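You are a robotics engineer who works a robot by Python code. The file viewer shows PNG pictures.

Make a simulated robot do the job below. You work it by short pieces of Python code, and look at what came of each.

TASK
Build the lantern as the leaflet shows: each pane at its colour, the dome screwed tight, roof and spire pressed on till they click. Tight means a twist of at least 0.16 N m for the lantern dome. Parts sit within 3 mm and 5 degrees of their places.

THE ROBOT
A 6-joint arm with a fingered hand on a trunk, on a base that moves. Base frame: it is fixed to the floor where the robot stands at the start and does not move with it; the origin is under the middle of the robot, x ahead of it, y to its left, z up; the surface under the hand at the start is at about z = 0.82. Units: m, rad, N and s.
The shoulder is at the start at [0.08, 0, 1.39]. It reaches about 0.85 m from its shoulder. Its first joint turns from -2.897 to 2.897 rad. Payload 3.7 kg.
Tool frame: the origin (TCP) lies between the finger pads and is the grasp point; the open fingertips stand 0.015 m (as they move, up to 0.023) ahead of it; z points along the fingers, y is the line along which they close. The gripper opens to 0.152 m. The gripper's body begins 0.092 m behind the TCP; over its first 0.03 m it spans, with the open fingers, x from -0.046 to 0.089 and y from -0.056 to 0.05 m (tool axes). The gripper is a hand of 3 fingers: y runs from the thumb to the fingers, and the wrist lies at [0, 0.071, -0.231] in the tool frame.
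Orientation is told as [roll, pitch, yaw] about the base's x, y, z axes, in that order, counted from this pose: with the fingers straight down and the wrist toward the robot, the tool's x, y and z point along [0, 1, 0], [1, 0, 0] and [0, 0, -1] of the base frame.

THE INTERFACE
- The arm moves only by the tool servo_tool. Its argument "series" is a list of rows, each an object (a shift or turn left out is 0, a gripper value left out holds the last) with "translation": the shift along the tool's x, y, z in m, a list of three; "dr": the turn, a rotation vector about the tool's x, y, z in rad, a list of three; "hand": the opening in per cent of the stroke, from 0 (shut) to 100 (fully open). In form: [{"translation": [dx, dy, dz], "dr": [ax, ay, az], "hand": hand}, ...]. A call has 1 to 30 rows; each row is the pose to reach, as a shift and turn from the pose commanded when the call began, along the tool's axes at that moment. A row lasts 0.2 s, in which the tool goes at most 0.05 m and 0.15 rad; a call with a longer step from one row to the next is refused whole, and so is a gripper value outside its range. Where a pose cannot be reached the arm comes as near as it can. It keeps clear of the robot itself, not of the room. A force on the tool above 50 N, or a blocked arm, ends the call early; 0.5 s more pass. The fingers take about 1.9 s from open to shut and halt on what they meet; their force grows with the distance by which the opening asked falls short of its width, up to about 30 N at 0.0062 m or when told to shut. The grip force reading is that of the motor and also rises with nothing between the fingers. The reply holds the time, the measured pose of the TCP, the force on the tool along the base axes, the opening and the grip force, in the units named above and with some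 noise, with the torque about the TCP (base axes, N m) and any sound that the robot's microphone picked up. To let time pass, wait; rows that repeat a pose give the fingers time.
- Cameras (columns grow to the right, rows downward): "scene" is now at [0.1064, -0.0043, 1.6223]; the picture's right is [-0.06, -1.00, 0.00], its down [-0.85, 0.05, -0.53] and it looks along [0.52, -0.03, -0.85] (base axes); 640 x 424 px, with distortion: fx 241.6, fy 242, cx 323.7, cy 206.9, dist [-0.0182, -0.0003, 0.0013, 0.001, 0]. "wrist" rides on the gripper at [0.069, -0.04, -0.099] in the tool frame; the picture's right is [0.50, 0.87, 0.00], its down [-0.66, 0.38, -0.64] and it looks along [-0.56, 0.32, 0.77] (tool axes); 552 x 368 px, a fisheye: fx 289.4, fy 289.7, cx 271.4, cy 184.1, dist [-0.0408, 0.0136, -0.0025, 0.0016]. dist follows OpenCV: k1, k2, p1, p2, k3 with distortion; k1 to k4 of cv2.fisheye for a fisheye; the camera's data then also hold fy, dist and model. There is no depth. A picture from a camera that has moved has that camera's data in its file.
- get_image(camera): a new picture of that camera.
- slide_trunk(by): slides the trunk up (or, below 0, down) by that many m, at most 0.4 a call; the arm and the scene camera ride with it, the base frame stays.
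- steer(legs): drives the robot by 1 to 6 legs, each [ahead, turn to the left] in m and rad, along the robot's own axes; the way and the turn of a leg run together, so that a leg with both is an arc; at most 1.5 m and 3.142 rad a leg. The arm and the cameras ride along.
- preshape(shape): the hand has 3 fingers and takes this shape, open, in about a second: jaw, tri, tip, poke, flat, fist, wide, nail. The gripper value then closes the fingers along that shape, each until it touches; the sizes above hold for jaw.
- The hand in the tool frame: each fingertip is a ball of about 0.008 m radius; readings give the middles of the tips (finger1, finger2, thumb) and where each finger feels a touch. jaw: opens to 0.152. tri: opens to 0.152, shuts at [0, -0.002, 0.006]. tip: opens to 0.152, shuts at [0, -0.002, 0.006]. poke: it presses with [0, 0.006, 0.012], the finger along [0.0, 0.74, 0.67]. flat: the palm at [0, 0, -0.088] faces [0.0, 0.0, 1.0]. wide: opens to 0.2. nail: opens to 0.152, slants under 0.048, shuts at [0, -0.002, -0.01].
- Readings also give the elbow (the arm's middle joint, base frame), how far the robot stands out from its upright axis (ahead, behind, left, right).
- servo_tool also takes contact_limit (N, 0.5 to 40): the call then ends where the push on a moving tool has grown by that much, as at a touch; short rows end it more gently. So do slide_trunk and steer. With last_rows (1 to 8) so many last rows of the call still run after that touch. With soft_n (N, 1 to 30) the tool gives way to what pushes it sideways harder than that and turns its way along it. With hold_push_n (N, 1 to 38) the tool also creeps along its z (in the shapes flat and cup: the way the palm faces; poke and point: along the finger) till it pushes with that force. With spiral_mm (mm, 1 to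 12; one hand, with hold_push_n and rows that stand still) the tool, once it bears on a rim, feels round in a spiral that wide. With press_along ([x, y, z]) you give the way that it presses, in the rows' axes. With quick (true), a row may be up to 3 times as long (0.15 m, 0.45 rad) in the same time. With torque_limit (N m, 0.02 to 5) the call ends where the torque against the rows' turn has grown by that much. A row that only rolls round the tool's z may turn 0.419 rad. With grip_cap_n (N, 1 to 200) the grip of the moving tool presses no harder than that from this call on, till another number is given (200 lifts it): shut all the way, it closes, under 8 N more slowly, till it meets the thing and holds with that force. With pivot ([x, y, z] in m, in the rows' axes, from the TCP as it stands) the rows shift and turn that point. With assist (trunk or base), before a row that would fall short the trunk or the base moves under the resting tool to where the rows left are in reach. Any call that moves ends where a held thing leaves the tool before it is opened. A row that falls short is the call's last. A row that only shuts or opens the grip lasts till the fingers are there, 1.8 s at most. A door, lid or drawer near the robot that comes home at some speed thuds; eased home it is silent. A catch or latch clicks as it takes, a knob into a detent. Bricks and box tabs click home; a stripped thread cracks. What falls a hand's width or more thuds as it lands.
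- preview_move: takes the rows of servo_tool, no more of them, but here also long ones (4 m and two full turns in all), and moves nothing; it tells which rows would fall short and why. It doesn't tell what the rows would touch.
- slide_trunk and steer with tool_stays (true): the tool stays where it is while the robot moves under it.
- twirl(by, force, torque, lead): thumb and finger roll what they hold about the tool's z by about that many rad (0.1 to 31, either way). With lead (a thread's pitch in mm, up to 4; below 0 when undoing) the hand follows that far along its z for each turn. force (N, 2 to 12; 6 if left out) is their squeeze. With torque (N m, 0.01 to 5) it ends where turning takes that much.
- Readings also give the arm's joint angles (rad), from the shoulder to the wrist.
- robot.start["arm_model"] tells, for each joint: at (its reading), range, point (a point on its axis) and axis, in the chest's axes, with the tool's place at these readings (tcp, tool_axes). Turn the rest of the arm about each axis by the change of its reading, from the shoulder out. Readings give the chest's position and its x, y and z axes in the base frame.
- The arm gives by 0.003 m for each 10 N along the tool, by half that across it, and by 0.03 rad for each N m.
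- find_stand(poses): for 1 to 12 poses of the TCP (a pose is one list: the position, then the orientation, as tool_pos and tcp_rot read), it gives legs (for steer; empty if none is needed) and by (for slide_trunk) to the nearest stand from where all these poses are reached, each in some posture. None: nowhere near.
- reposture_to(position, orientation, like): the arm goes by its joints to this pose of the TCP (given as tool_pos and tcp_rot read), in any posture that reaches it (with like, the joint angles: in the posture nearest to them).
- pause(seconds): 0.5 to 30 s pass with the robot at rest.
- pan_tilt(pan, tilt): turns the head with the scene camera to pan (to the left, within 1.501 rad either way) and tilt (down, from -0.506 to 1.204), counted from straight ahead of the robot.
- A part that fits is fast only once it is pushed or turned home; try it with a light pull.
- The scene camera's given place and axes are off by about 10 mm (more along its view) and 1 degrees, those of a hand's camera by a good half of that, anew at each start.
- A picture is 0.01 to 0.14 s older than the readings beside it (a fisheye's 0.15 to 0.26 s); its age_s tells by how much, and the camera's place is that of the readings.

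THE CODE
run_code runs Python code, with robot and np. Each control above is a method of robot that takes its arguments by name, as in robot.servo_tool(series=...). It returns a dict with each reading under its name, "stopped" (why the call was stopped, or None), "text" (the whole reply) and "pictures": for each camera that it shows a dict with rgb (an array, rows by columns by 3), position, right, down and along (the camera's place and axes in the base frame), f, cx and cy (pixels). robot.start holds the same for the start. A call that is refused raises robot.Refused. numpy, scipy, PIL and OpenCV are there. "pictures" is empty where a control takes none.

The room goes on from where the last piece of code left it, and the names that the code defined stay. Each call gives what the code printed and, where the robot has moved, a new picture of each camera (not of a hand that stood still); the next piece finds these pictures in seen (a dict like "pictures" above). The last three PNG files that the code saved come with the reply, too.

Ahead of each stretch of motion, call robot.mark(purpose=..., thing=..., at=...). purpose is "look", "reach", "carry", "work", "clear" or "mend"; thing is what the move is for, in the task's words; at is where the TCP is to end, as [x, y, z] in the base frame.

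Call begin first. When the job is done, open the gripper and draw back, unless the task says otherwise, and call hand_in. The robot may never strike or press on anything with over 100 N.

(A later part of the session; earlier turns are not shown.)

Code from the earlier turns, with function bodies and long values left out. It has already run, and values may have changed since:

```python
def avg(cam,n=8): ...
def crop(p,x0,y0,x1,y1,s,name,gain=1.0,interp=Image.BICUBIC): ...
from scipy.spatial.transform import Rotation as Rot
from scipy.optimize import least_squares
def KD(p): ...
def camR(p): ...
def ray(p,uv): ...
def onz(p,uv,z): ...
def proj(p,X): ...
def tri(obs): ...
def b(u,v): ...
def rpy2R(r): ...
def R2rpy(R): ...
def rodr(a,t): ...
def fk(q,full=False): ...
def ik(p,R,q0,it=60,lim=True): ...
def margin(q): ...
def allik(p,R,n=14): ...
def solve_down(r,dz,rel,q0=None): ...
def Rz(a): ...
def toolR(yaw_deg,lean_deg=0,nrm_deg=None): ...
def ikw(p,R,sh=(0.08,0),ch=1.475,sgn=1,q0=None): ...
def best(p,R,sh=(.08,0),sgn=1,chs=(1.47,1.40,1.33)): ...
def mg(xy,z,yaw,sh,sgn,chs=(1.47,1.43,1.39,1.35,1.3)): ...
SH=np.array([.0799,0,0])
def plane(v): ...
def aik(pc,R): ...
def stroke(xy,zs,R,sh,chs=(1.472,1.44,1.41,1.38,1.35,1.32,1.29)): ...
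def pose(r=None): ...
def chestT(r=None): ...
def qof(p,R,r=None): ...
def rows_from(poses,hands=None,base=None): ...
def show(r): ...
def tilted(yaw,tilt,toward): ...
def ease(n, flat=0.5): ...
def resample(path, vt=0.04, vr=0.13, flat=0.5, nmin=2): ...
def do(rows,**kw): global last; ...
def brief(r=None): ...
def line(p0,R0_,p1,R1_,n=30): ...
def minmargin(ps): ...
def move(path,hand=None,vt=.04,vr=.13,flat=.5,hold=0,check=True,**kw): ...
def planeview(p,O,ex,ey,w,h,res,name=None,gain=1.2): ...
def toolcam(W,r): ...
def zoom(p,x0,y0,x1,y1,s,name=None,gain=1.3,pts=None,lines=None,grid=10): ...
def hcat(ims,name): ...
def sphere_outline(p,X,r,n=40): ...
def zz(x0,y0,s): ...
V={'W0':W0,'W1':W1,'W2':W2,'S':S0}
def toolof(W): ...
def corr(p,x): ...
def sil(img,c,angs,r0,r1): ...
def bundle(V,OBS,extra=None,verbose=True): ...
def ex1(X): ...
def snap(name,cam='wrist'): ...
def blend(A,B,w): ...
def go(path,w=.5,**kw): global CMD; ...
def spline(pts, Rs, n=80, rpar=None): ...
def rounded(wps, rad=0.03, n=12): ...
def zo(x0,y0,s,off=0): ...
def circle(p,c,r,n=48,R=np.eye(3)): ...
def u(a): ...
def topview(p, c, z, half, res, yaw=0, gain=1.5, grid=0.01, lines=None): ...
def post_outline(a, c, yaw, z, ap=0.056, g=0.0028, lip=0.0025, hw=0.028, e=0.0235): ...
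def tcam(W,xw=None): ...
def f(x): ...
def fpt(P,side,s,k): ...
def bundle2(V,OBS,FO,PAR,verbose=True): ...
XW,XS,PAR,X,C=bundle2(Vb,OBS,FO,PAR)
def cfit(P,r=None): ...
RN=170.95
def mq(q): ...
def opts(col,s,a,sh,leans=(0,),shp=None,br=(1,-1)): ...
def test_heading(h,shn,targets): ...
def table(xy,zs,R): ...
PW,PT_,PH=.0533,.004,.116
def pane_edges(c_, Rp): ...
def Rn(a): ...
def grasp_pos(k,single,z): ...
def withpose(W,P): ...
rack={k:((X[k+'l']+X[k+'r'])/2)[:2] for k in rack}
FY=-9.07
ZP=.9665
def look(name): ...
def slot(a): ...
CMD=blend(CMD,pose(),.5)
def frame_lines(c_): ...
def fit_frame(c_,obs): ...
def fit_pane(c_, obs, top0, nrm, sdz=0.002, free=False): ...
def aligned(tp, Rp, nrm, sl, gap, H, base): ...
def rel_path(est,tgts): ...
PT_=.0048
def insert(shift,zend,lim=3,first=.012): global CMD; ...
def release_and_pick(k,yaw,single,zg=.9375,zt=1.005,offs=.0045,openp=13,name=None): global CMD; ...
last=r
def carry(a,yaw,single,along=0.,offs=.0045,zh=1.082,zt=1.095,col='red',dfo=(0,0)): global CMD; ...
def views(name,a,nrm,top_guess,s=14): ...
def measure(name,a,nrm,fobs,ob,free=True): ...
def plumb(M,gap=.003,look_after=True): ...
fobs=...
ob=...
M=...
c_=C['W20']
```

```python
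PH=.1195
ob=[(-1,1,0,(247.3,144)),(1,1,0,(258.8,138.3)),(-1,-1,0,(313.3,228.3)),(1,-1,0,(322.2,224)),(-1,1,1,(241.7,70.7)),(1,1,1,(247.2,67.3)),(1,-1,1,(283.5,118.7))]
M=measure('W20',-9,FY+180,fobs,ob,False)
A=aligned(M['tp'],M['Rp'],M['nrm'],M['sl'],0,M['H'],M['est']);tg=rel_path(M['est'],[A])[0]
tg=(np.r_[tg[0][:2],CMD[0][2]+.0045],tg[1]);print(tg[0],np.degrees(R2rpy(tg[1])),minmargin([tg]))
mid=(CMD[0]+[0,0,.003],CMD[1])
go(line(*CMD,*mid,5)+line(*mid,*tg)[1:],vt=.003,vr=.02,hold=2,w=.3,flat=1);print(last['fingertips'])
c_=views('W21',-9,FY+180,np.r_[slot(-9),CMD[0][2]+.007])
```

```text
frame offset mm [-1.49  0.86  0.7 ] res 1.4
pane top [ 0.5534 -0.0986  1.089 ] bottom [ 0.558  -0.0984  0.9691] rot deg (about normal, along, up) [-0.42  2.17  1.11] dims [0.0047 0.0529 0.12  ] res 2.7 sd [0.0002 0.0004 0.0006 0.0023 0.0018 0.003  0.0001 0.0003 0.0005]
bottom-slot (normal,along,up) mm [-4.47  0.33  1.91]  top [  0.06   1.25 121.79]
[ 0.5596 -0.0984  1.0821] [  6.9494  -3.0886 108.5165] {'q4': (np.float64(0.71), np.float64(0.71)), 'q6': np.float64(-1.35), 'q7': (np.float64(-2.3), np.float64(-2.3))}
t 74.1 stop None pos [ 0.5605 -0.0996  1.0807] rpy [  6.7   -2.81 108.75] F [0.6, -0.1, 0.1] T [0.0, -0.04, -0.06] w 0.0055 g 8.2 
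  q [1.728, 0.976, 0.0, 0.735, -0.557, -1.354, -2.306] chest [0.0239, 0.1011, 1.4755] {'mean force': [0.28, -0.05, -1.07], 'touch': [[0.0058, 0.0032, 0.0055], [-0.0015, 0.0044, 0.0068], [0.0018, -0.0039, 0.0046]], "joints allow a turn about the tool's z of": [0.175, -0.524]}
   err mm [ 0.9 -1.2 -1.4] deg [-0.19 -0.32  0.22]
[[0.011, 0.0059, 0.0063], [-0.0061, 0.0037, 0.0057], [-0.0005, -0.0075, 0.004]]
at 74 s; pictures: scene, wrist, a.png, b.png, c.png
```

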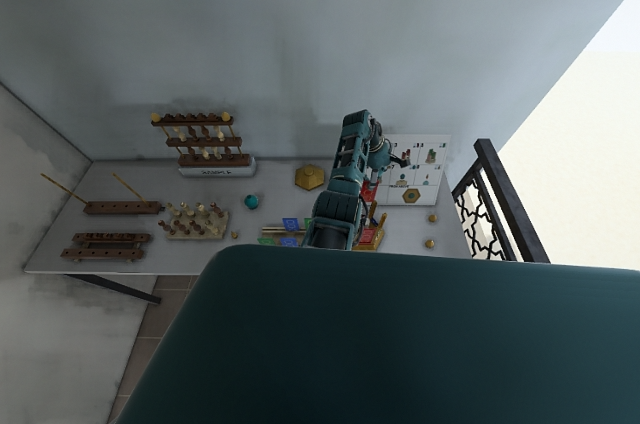

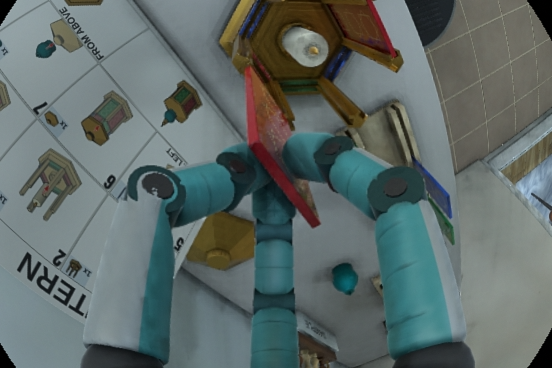

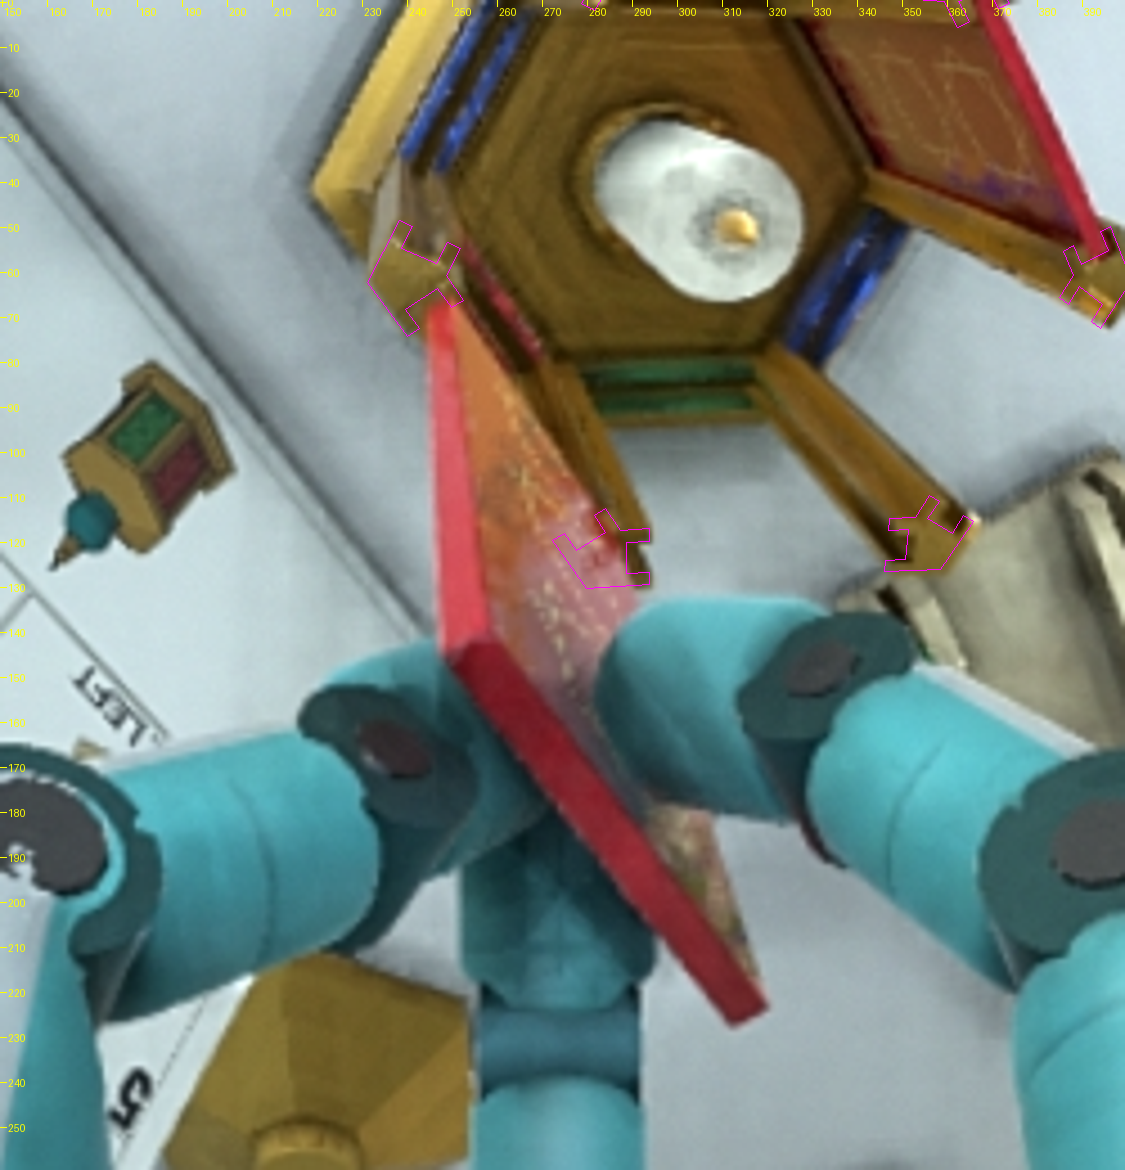

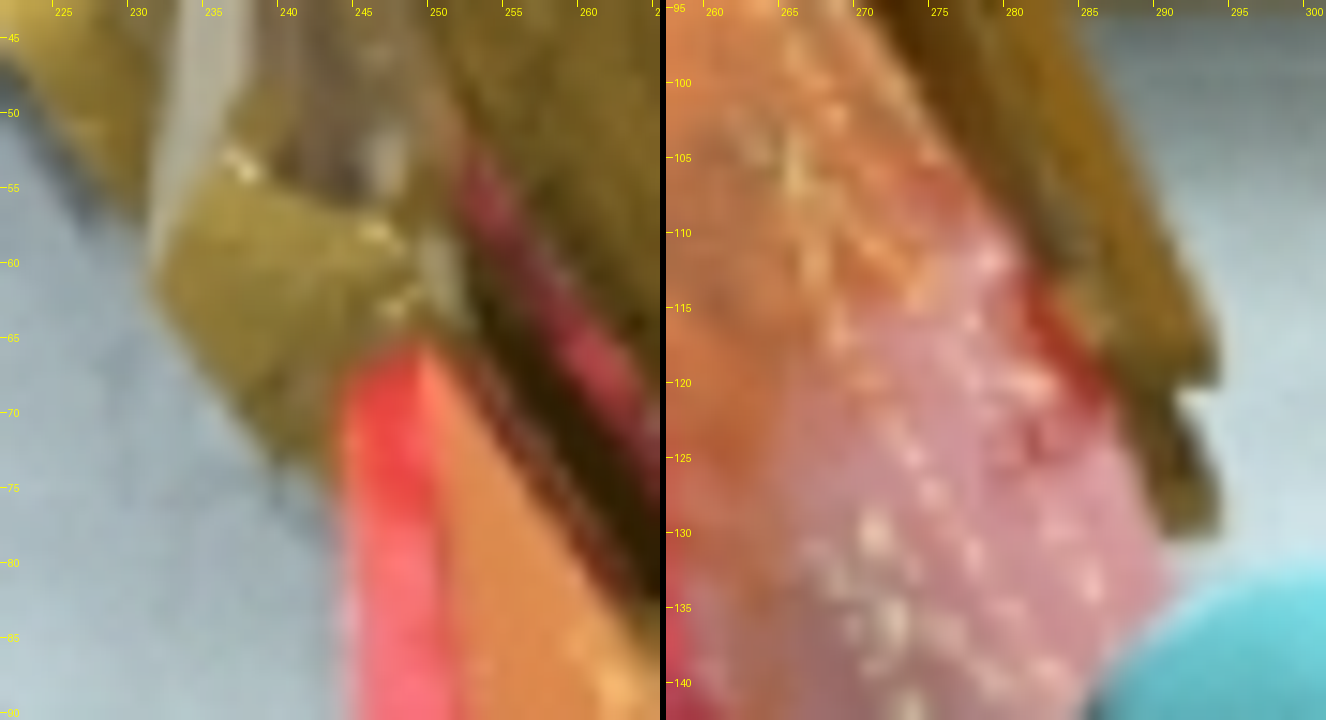

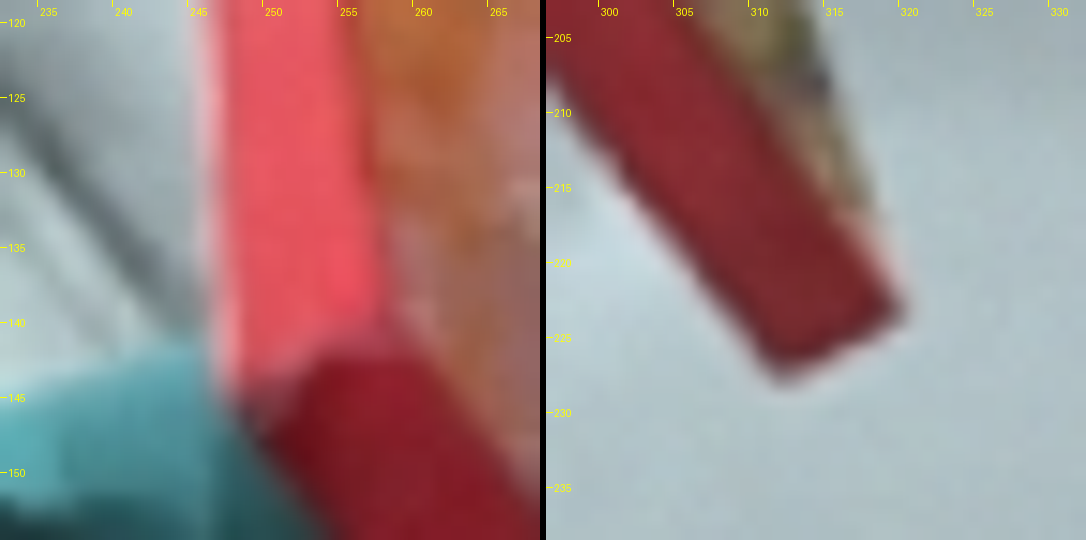

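```python
fobs=[(-9,-1,'oc',(231.2,61.7)),(-9,-1,'oo',(239.8,74.3)),(51,-1,'oo',(294.8,130.3)),(51,-1,'io',(294.7,120.2))]
ob=[(-1,1,0,(247.3,144.5)),(1,1,0,(258.8,138.5)),(-1,-1,0,(312,228.3)),(1,-1,0,(321,224)),(-1,1,1,(244.2,68)),(1,1,1,(250,64.8)),(1,-1,1,(286.7,119))]
PH=.119
M=measure('W21',-9,FY+180,fobs,ob,False)
P=onz(C['W21'],[(244.2,68),(250,64.8),(286.7,119)],M['sl'][2]+.003);print(((P-M['sl'])@Rn(FY+180)*1e3).round(2).tolist())
```

```text
frame offset mm [-0.33  0.04  1.06] res 1.3
pane top [ 0.5551 -0.0976  1.0915] bottom [ 0.5525 -0.0979  0.9726] rot deg (about normal, along, up) [ 0.32 -1.22 -0.41] dims [0.0048 0.0536 0.1189] res 1.6 sd [0.0002 0.0004 0.0006 0.0024 0.0018 0.003  0.0001 0.0003 0.0005]
bottom-slot (normal,along,up) mm [ 2.32 -0.    5.03]  top [ -0.22  -0.66 123.93]
[[-0.21, 26.67, 3.0], [4.73, 26.32, 3.0], [4.46, -27.91, 3.0]]
at 74 s; pictures: none, as the robot has not moved
```

```python
def enter(M,depth=.012,zend=None,lim=2.5,bias=(0,0)):
    global CMD
    A=aligned(M['tp'],M['Rp'],M['nrm'],M['sl']+Rn(M['nrm'])@[bias[0],bias[1],0],0,M['H'],M['est']);tg=rel_path(M['est'],[A])[0]
    zc=tg[0][2];p=tg[0].copy();p[2]=min(CMD[0][2],zc+.005)
    n=max(1,int(np.ceil(max(np.linalg.norm(p-CMD[0])/.005,Rot.from_matrix(tg[1]@CMD[1].T).magnitude()/.03))))
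    ps=[blend(CMD,(p,tg[1]),(i+1)/n) for i in range(n)]
    z=p[2];zend=zc-depth if zend is None else zend
    while z>zend+1e-4 and len(ps)<30:
        z=max(zend,z-(.002 if z>zc-.005 else .005));ps.append((np.r_[p[:2],z],tg[1]))
    print('target',p,np.degrees(R2rpy(tg[1])),'touch z',zc,len(ps),minmargin(ps))
    r=do(rows_from(ps,base=CMD),contact_limit=lim);brief(r);print(r['fingertips'])
    CMD=(np.r_[p[:2],pose(r)[0][2]],tg[1]) if r['stopped'] else ps[-1]
    return r
r=enter(M,.015)
def trunk(by,**kw):
    global last,CMD
    z0=last['chest position'][2];r=robot.slide_trunk(by=by,**kw);last=r;brief(r)
    CMD=(CMD[0]+[0,0,r['chest position'][2]-z0],CMD[1]);return r
if not r['stopped']:
    r=trunk(-.085,contact_limit=3)
c_=look('W22');zoom(c_,170,10,380,260,5,'a.png',gain=1.5,grid=20)
```

```text
target [ 0.5598 -0.0993  1.0817] [  5.6433  -2.7166 109.0578] touch z 1.0767729248361881 8 {'q4': (np.float64(0.71), np.float64(0.78)), 'q6': np.float64(-1.36), 'q7': (np.float64(-2.32), np.float64(-2.28))}
t 76.1 stop None pos [ 0.5598 -0.0994  1.0602] rpy [  5.56  -2.92 109.21] F [0.6, 0.1, 0.6] T [-0.01, -0.02, 0.03] w 0.0055 g 8.1 
  q [1.733, 0.955, 0.0, 0.707, -0.548, -1.295, -2.283] chest [0.0239, 0.1011, 1.4755] {'touch': [[0.0056, 0.0041, 0.0054], [-0.0025, 0.0041, 0.0067], [0.0025, -0.0045, 0.0051]], "joints allow a turn about the tool's z of": [0.175, -0.524]}
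[[0.011, 0.0059, 0.0063], [-0.0061, 0.0037, 0.0057], [-0.0005, -0.0075, 0.004]]
t 81.9 stop None pos [ 0.5595 -0.1004  0.9764] rpy [  5.56  -2.92 109.26] F [-0.3, -0.5, 0.6] T [0.02, 0.03, 0.04] w 0.0055 g 8.0 
  q [1.735, 0.956, 0.0, 0.696, -0.548, -1.286, -2.279] chest [0.0234, 0.1005, 1.3911] {'touch': [[0.0064, 0.0043, 0.0062], [-0.0022, 0.0031, 0.0067], [0.0005, -0.0041, 0.0054]]}
at 82 s; pictures: scene, wrist, a.png
```

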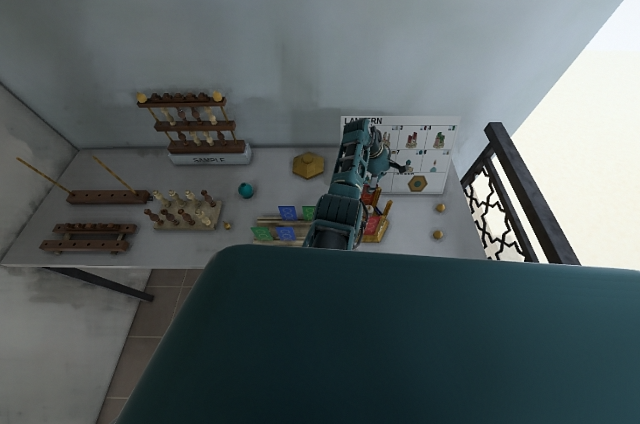

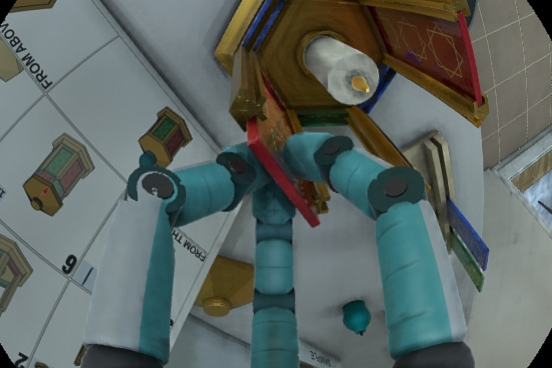

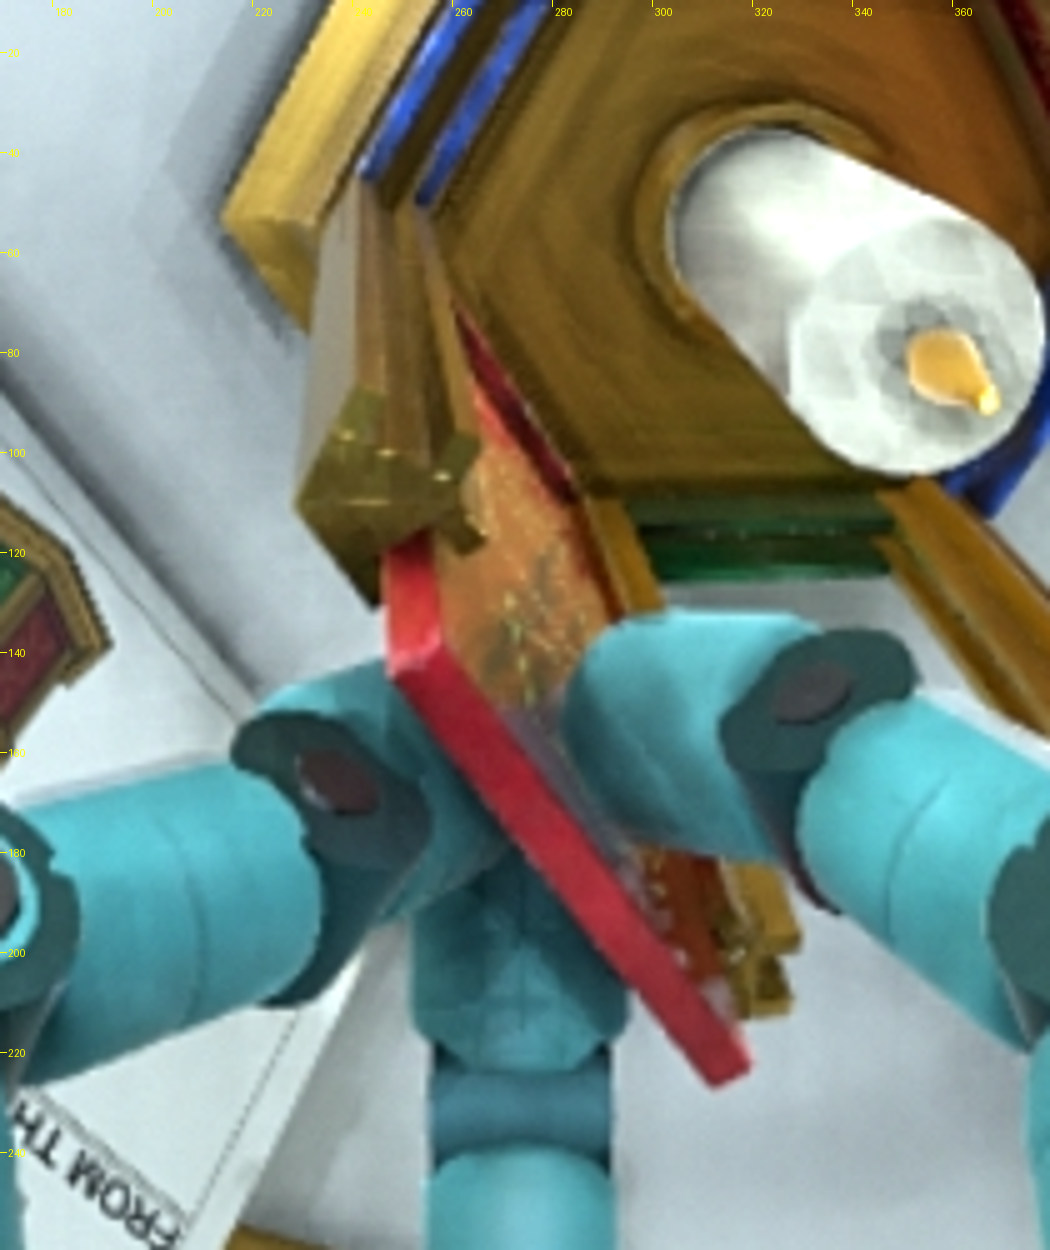

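```python
CMD=blend(CMD,pose(),.4)
r=insert(np.zeros(3),.955,lim=3,first=0)
c_=look('W23');zoom(c_,200,90,360,260,6,'a.png',gain=1.5,grid=20)
c,Rc=chestT();sh=(c+Rc@SH)[:2];print(sh)
for lean in (0,-6,-12):
  for ch in (1.44,1.45,1.46,1.47):
    o=[]
    for z in (.938,.95,.962,.975):
        q=aik(np.array([rack['gF'][0]-.0045-sh[0]+.0799,rack['gF'][1]-sh[1],z-ch]),toolR(RN-120,lean,RN));o.append(None if q is None else (round(float(q[3]),2),round(float(q[5]),3)))
    print(lean,ch,o)
```

```text
t 83.8 stop stopped in row 6: the force on the tool changed by as much as was asked; the commanded pose now lies on the row's line, as far along as the tool got pos [ 0.5604 -0.0998  0.9573] rpy [  5.56  -2.69 109.26] F [-0.9, -0.2, 0.9] T [-0.01, -0.01, -0.03] w 0.0057 g 7.9 
  q [1.735, 0.97, 0.0, 0.593, -0.564, -1.211, -2.231] chest [0.023, 0.1009, 1.3911] {'touch': [[0.0054, 0.0039, 0.0063], [-0.0022, 0.003, 0.0072], None], "joints allow a turn about the tool's z of": [0.175, -0.524], 'stopped in row 6': "the force on the tool changed by as much as was asked; the commanded pose now lies on the row's line, as far along as the tool got"}
[[0.0098, 0.0067, 0.0076], [-0.0056, 0.0028, 0.0046], [-0.0005, -0.0075, 0.004]]
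[0.0411 0.1787]
0 1.44 [(0.67, -1.888), (0.74, -1.941), (0.81, -1.987), (0.87, -2.033)]
0 1.45 [(0.59, -1.837), (0.68, -1.898), (0.76, -1.949), (0.82, -1.998)]
0 1.46 [(0.48, -1.773), (0.6, -1.848), (0.69, -1.907), (0.77, -1.961)]
0 1.47 [None, (0.5, -1.788), (0.62, -1.859), (0.71, -1.92)]
-6 1.44 [(0.73, -1.89), (0.8, -1.94), (0.86, -1.986), (0.92, -2.031)]
-6 1.45 [(0.67, -1.843), (0.75, -1.898), (0.81, -1.948), (0.87, -1.997)]
-6 1.46 [(0.58, -1.788), (0.68, -1.853), (0.76, -1.907), (0.83, -1.959)]
-6 1.47 [(0.47, -1.719), (0.6, -1.8), (0.69, -1.862), (0.77, -1.92)]
-12 1.44 [(0.77, -1.881), (0.83, -1.931), (0.89, -1.978), (0.94, -2.025)]
-12 1.45 [(0.7, -1.834), (0.78, -1.89), (0.84, -1.939), (0.9, -1.989)]
-12 1.46 [(0.63, -1.782), (0.72, -1.844), (0.79, -1.898), (0.85, -1.951)]
-12 1.47 [(0.54, -1.719), (0.65, -1.793), (0.73, -1.854), (0.8, -1.911)]
at 84 s; pictures: scene, wrist, a.png
```

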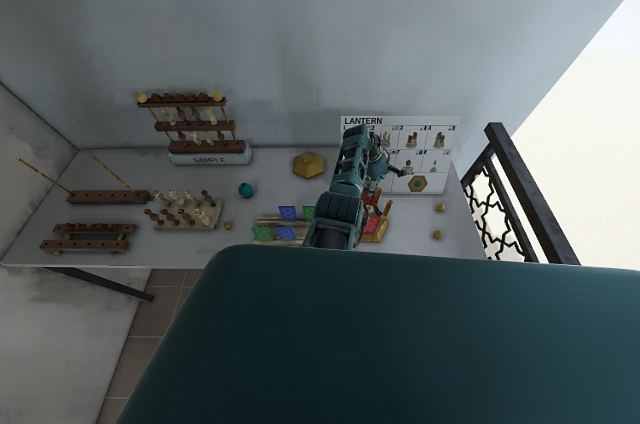

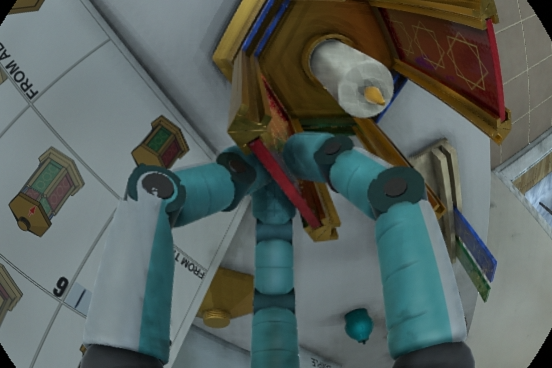

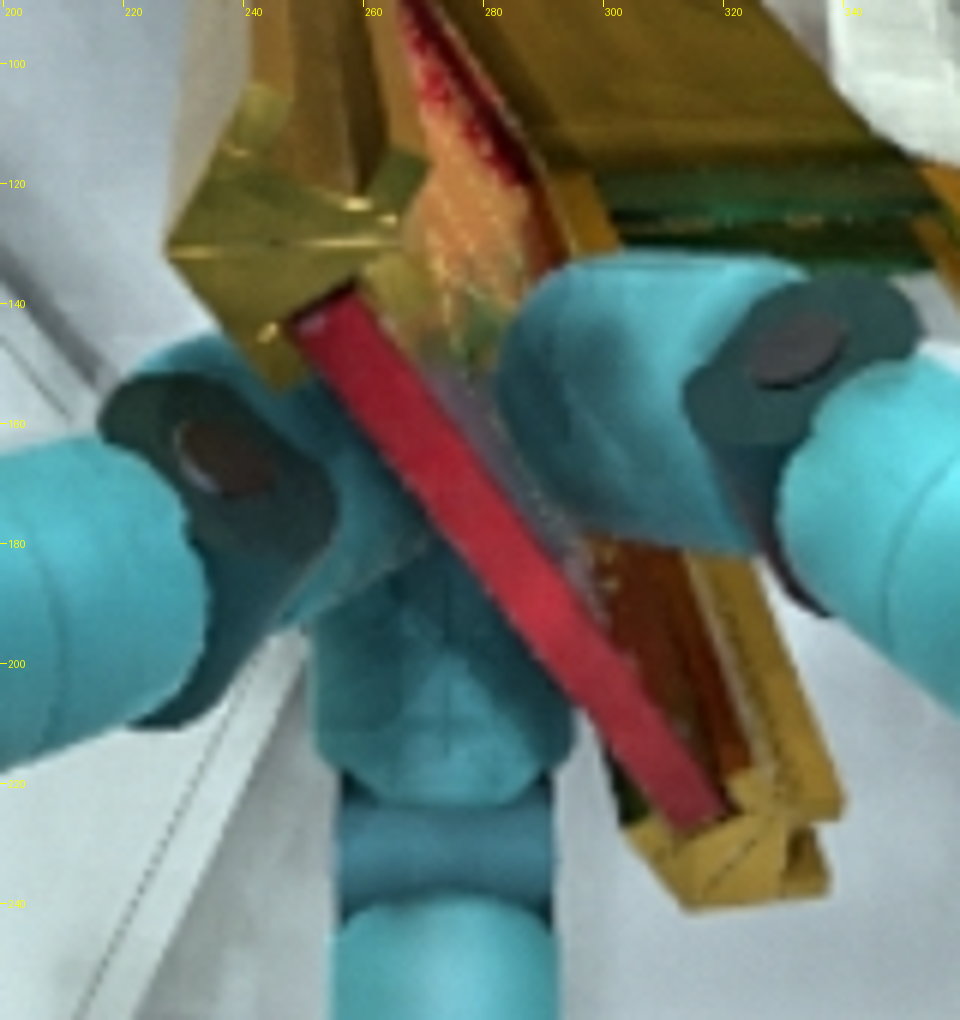

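```python
robot.mark(purpose='clear',thing='red pane',at=[CMD[0][0],CMD[0][1],1.02])
r=do([{'hand':13}]);brief(r)
r=trunk(1.456-last['chest position'][2]);CMD=blend(CMD,pose(),.5)
def close(extra=4):
    global CMD
    r=do([{'hand':0}]*(1+extra),grip_cap_n=8);brief(r);print(r['fingertips']);CMD=blend(CMD,pose(),.3)
gp=np.r_[rack['gF']-.0045*u(RN-180)+.001*u(81),.938];Rg=toolR(RN-120)
path=rounded([CMD,(np.array([.535,.04,1.005]),toolR(82)),(gp+[0,0,.047],toolR(60)),(gp+[0,0,.028],Rg),(gp,Rg)],[.04,.012,.006]);print(minmargin(path))
robot.mark(purpose='reach',thing='green pane',at=gp.tolist())
go(path,vt=.03,vr=.12,hand=lambda s:13+11*np.clip(s*2.5,0,1),flat=.4)
close()
c_=look('W24');zoom(c_,150,30,400,260,4.5,'a.png',lines=[proj(c_,e) for e in pane_edges(np.r_[rack['gF'],.945],Rn(RN))])
```

```text
t 84.8 stop None pos [ 0.5597 -0.0986  0.9583] rpy [  5.56  -2.69 109.38] F [0.0, -0.4, 0.7] T [-0.02, 0.0, -0.01] w 0.0202 g 0.1 
  q [1.733, 0.969, 0.0, 0.6, -0.564, -1.215, -2.231] chest [0.0235, 0.1008, 1.3911] {'mean force': [-0.27, -0.69, 0.49], "joints allow a turn about the tool's z of": [0.175, -0.524]}
t 86.0 stop None pos [ 0.5603 -0.0991  1.0219] rpy [  5.56  -2.69 109.26] F [1.0, -0.9, 0.4] T [0.0, -0.01, 0.0] w 0.0204 g 0.1 
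  q [1.733, 0.965, 0.0, 0.614, -0.562, -1.225, -2.238] chest [0.0241, 0.1004, 1.4535] {}
{'q4': (np.float64(0.57), np.float64(1.07)), 'q6': np.float64(-1.97), 'q7': (np.float64(-2.23), np.float64(-0.94))}
t 89.2 stop None pos [0.5238 0.1089 0.9402] rpy [-0.11  0.   50.88] F [-0.3, -0.2, 0.3] T [-0.01, 0.03, 0.0] w 0.0354 g 0.0 
  q [1.37, 0.836, 0.0, 0.548, -0.553, -1.815, -0.932] chest [0.024, 0.1009, 1.457] {"joints allow a turn about the tool's z of": [0.175, -1.92]}
   err mm [-0.3 -0.2  2.2] deg [-0.07 -0.09 -0.07]
t 91.2 stop None pos [0.5237 0.109  0.9402] rpy [-0.11  0.   50.88] F [-0.3, -0.4, -0.1] T [-0.01, -0.01, -0.01] w 0.0051 g 8.0 
  q [1.37, 0.834, 0.0, 0.552, -0.555, -1.815, -0.934] chest [0.024, 0.101, 1.457] {'mean force': [-0.15, -0.32, 0.25], 'touch': [[0.0021, 0.0053, 0.0058], [-0.0062, 0.0037, 0.0075], [-0.0033, -0.0044, 0.0051]], "joints allow a turn about the tool's z of": [0.175, -1.92]}
[[0.0071, 0.0042, 0.0059], [-0.0106, 0.0064, 0.0072], [0.0004, -0.0093, 0.0048]]
at 91 s; pictures: scene, wrist, a.png
```

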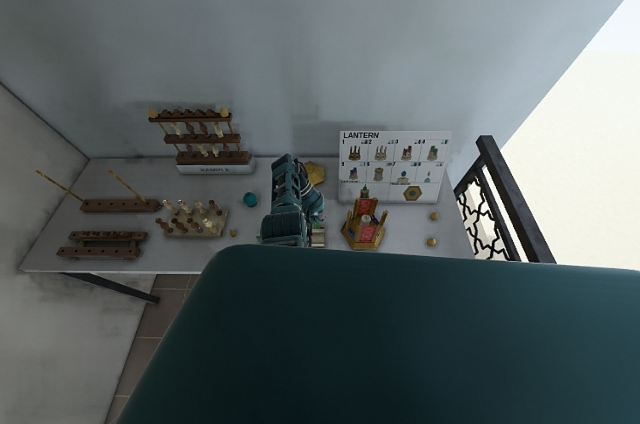

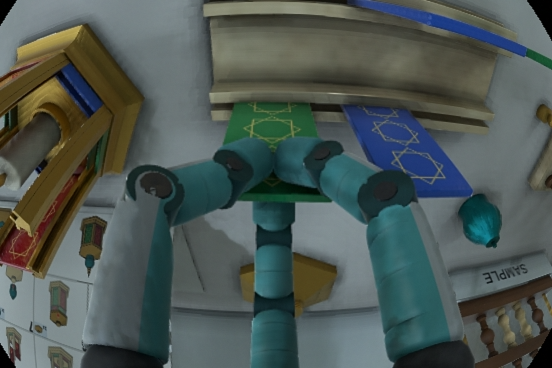

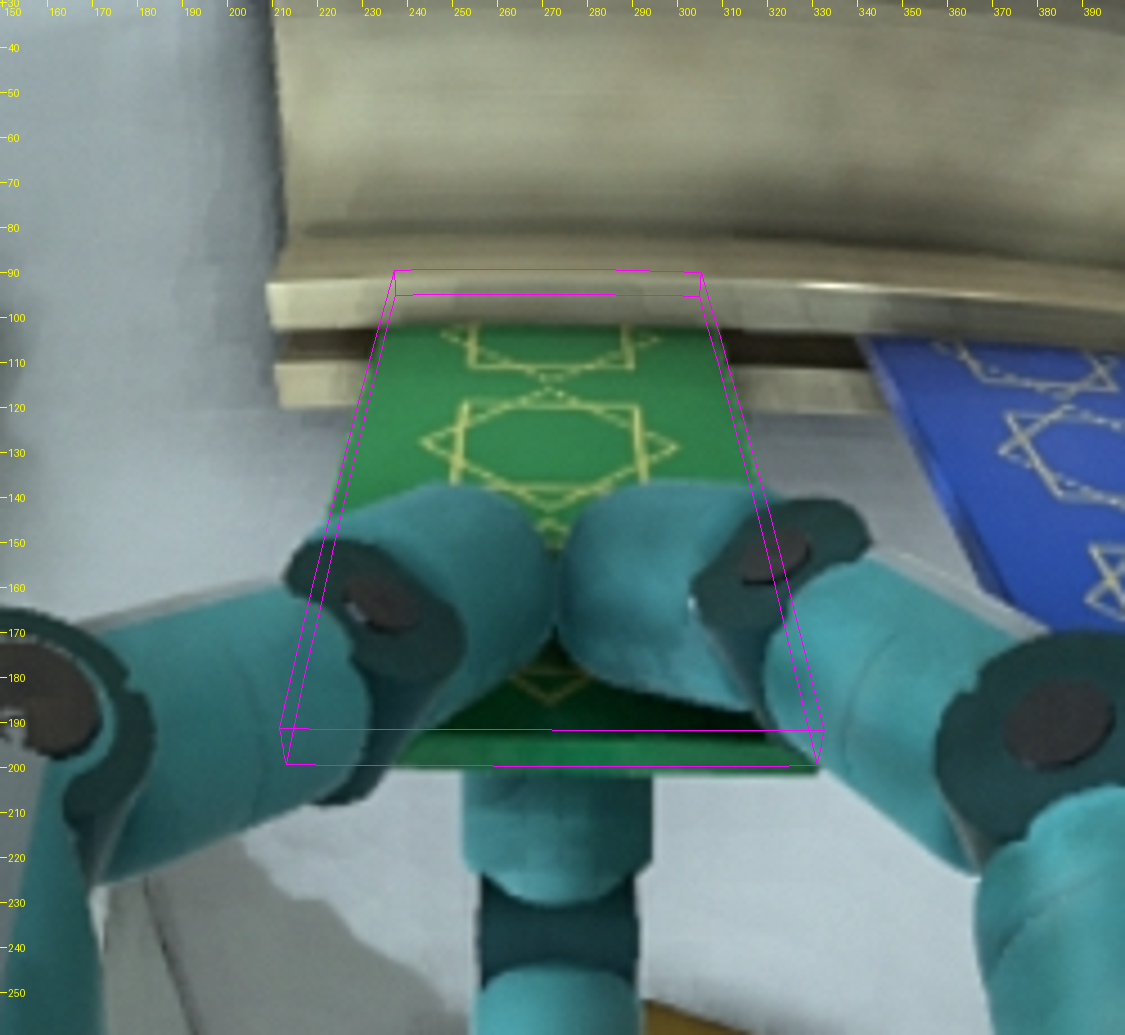

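```python
zpick=.9402
Rp_=toolR(FY+120);hv=slot(51)-.0042*u(FY+60)+[-.0007,.0004]
robot.mark(purpose='carry',thing='green pane',at=[*hv,.96])
r=trunk(.018);CMD=blend(CMD,pose(),.5)
p0,R=CMD
path=rounded([CMD,(np.r_[p0[:2],.978],R),(np.r_[p0[:2]+[.004,-.005],1.04],toolR(90)),(np.r_[p0[:2]+[.006,-.03],1.096],toolR(106)),(np.r_[hv,1.098],Rp_),(np.r_[hv,1.087],Rp_)],[.006,.03,.03,.01]);print(minmargin(path))
go(path,vt=.028,vr=.1,hold=2,flat=.4);print(last['fingertips'])
c_=views('W25',51,FY+60,np.r_[slot(51),CMD[0][2]+.005])
```

```text
t 92.1 stop None pos [0.5255 0.1095 0.9571] rpy [-0.11  0.   50.88] F [0.3, -0.3, -0.2] T [-0.01, -0.01, -0.04] w 0.0051 g 8.1 
  q [1.37, 0.836, 0.0, 0.552, -0.555, -1.817, -0.934] chest [0.0246, 0.1007, 1.4728] {'touch': [[0.0029, 0.0048, 0.0055], [-0.0058, 0.0039, 0.007], [-0.0037, -0.0037, 0.0051]]}
{'q4': (np.float64(0.56), np.float64(1.49)), 'q6': np.float64(-1.93), 'q7': (np.float64(-2.4), np.float64(-0.94))}
t 96.8 stop None pos [ 0.5323 -0.0494  1.089 ] rpy [  0.06  -0.11 110.58] F [-0.2, 0.3, -0.5] T [0.02, 0.03, 0.01] w 0.0051 g 8.1 
  q [1.677, 0.688, 0.0, 1.353, -0.515, -1.553, -2.389] chest [0.0247, 0.1006, 1.4727] {'mean force': [-0.01, 0.06, -0.35], 'touch': [[0.0023, 0.0033, 0.0067], [-0.0064, 0.0042, 0.0053], [-0.0017, -0.0037, 0.0043]], "joints allow a turn about the tool's z of": [1.396, -0.524]}
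   err mm [ 0.4 -0.2  2. ] deg [ 0.09  0.09 -0.35]
[[0.0056, 0.0036, 0.0068], [-0.0106, 0.0064, 0.0072], [0.0002, -0.0076, 0.004]]
at 97 s; pictures: scene, wrist, a.png, b.png, c.png
```

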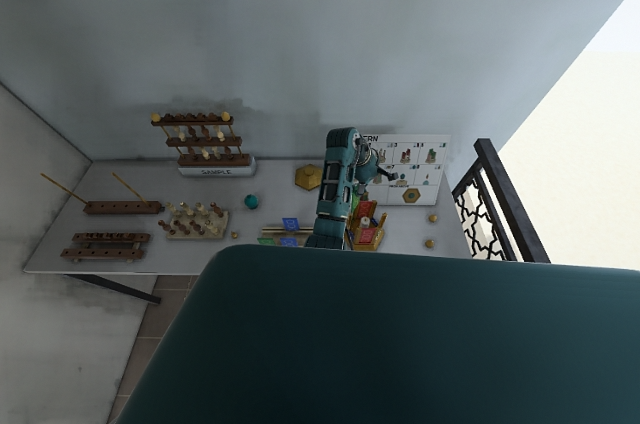

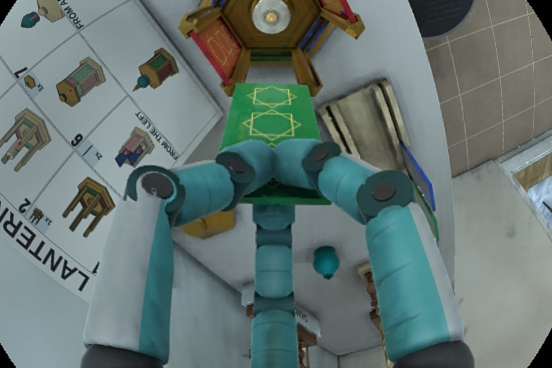

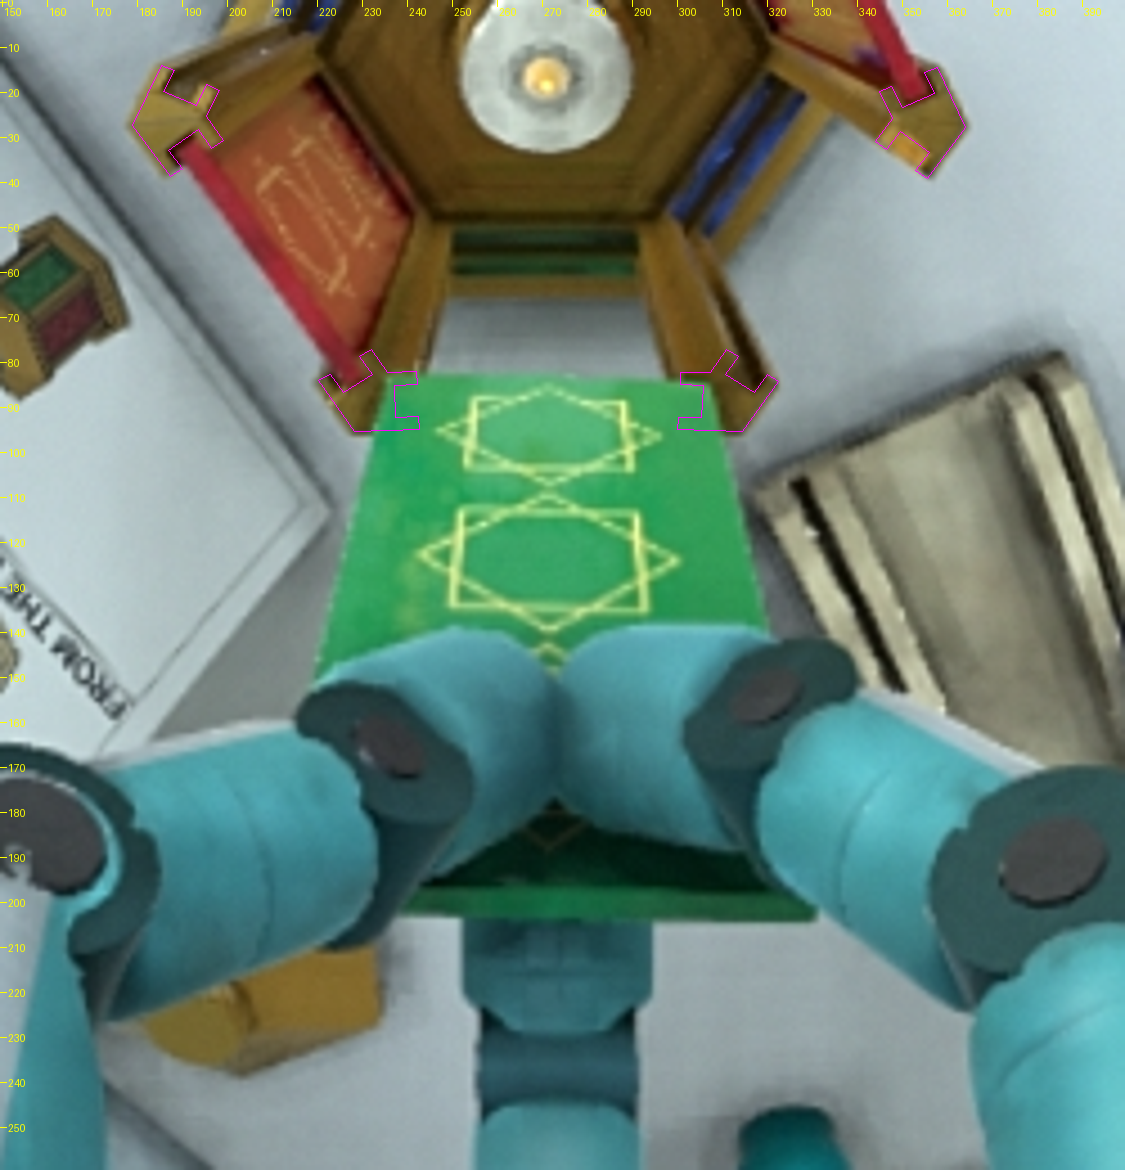

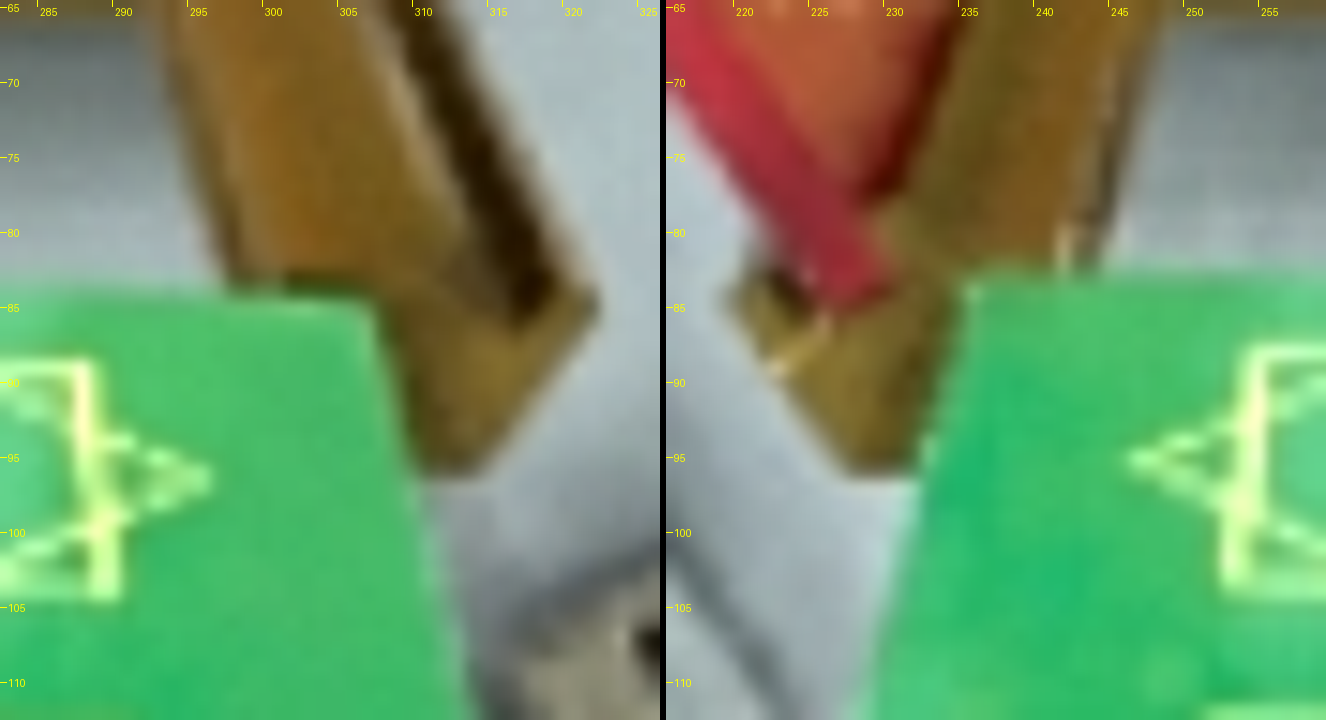

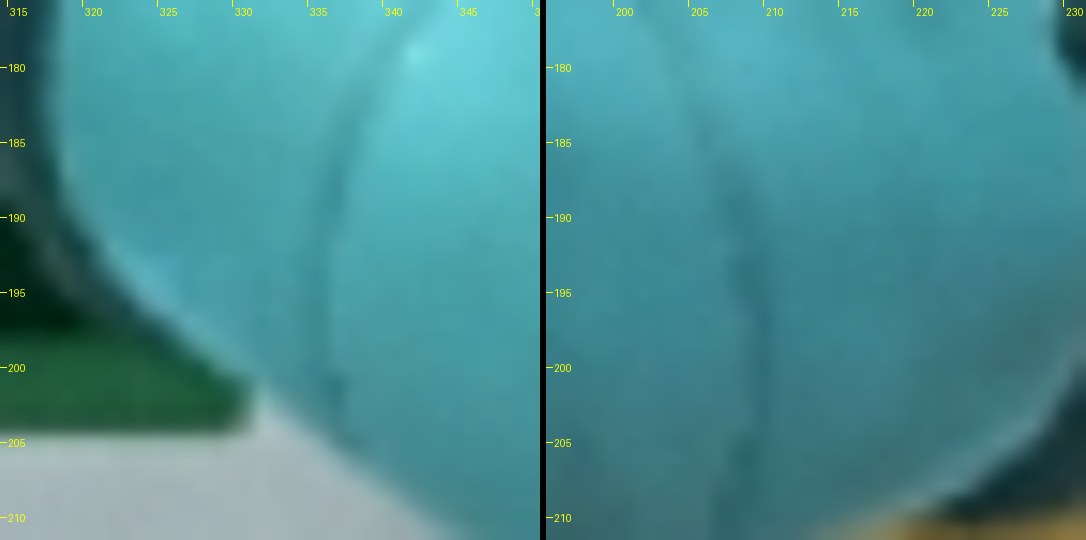

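```python
def fit_pane(c_,obs,top0,nrm,zb=None,**kw):
    def corner(x,sn,st,h):
        Rp=Rn(nrm)@Rot.from_rotvec(x[3:6]).as_matrix();return x[:3]+Rp@[sn*x[6]/2,st*x[7]/2,-h*x[8]],Rp
    def f(x):
        r=[]
        for o in obs:
            if o[0]=='L':
                a,b_=corner(x,*o[1])[0],corner(x,*o[2])[0];n=np.cross(a-c_['position'],b_-c_['position']);r.append([ray(c_,o[3])@n/np.linalg.norm(n)*290/.3])
            else: r.append((proj(c_,corner(x,*o[:3])[0])[0]-o[3])/.4)
        r.append([x[3]/.02,(x[6]-PT_)/.0003,(x[7]-PW)/.0004,(x[8]-PH)/.0007])
        if zb is not None: r.append([(corner(x,0,0,1)[0][2]-zb)/.001])
        return np.concatenate(r)
    s=least_squares(f,np.r_[top0,0,0,0,PT_,PW,PH],x_scale=.001);x=s.x
    bc,Rp=corner(x,0,0,1)
    print('pane top',x[:3],'bottom',bc,'rot deg (about normal, along, up)',np.degrees(x[3:6]).round(2),'dims',x[6:],'res',s.fun.round(1))
    return x[:3],Rp,bc
def measure(name,a,nrm,fobs,ob,zpick=None):
    c_=C[name];est=toolof(V[name]);fo=fit_frame(c_,fobs);sl=np.r_[slot(a),ZP]+fo
    zb=None if zpick is None else sl[2]+est[0][2]-zpick-.139
    tp,Rp,bc=fit_pane(c_,ob,np.r_[slot(a),est[0][2]+.007],nrm,zb=zb)
    print('bottom-slot (normal,along,up) mm',(Rn(nrm).T@(bc-sl)*1e3).round(2),' top',(Rn(nrm).T@(tp-sl)*1e3).round(2))
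    return dict(est=est,tp=tp,Rp=Rp,bc=bc,sl=sl,nrm=nrm,H=np.linalg.norm(tp-bc))
fobs=[(51,-1,'oc',(227.8,96.3)),(-9,1,'oo',(219.3,84.5)),(51,1,'oc',(314.3,96.3)),(111,-1,'oo',(322.8,85)),(-9,-1,'oc',(178.7,27)),(171,-1,'oc',(364.5,28))]
ob=[(-1,-1,1,(235.3,82.6)),(-1,1,1,(307.2,84.5)),(1,1,0,(331.3,204.5)),('L',(-1,-1,0),(-1,-1,1),(228.8,110)),('L',(-1,-1,0),(-1,-1,1),(219.3,148)),('L',(-1,1,0),(-1,1,1),(314,110)),('L',(1,-1,0),(1,1,0),(241,203.3)),('L',(-1,-1,0),(-1,1,0),(318,198))]
M=measure('W25',51,FY+60,fobs,ob,None)
M=measure('W25',51,FY+60,fobs,ob,zpick)
```

```text
frame offset mm [ 0.18 -0.05  0.94] res 1.3
pane top [ 0.5361 -0.0471  1.0971] bottom [ 0.5308 -0.0519  0.979 ] rot deg (about normal, along, up) [ 0.46  3.44 -1.32] dims [0.0044 0.0539 0.1183] res [ 1.9 -0.  -0.4 -0.4  0.7  0.9  0.3  0.2  1.2 -0.2  0.8  0.4 -1.2  1.4 -1. ]
bottom-slot (normal,along,up) mm [-7.2   0.08 11.55]  top [ -0.12  -0.95 129.64]
frame offset mm [ 0.18 -0.05  0.94] res 1.3
pane top [ 0.5365 -0.0465  1.0964] bottom [ 0.5311 -0.0516  0.9778] rot deg (about normal, along, up) [ 0.44  3.54 -1.34] dims [0.0045 0.0542 0.1188] res [ 1.8 -0.1 -0.4 -0.5  0.4  0.9  0.2 -0.1  1.3 -0.2  0.8  0.4 -1.1  2.1 -0.3  1. ]
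bottom-slot (normal,along,up) mm [-6.78  0.08 10.4 ]  top [  0.55  -0.92 128.93]
at 97 s; pictures: none, as the robot has not moved
```

```python
PW=.0538;PT_=.0046
plumb(M,gap=.0045)
c_=views('W26',51,FY+60,np.r_[slot(51),CMD[0][2]+.005])
```

```text
[ 0.5315 -0.0489  1.082 ] [ -3.2722  -1.4161 112.1389] {'q4': (np.float64(1.04), np.float64(1.4)), 'q6': np.float64(-1.53), 'q7': (np.float64(-2.4), np.float64(-2.21))}
t 97.8 stop None pos [ 0.5325 -0.0493  1.0832] rpy [ -3.21  -1.26 112.01] F [-0.7, -0.7, -0.9] T [-0.01, 0.0, -0.03] w 0.0051 g 7.4 
  q [1.707, 0.656, 0.0, 1.395, -0.445, -1.525, -2.398] chest [0.0248, 0.1009, 1.4727] {'mean force': [-0.21, -0.07, -0.2], 'touch': [[0.0026, 0.0038, 0.0061], [-0.006, 0.0035, 0.0067], [-0.0021, -0.0043, 0.0053]], "joints allow a turn about the tool's z of": [1.571, -0.524]}
   err mm [ 1.  -0.4  1.2] deg [-0.17  0.   -0.12]
[[0.0056, 0.0036, 0.0068], [-0.0106, 0.0064, 0.0072], [0.0002, -0.0076, 0.004]]
at 98 s; pictures: scene, wrist, a.png, b.png, c.png
```

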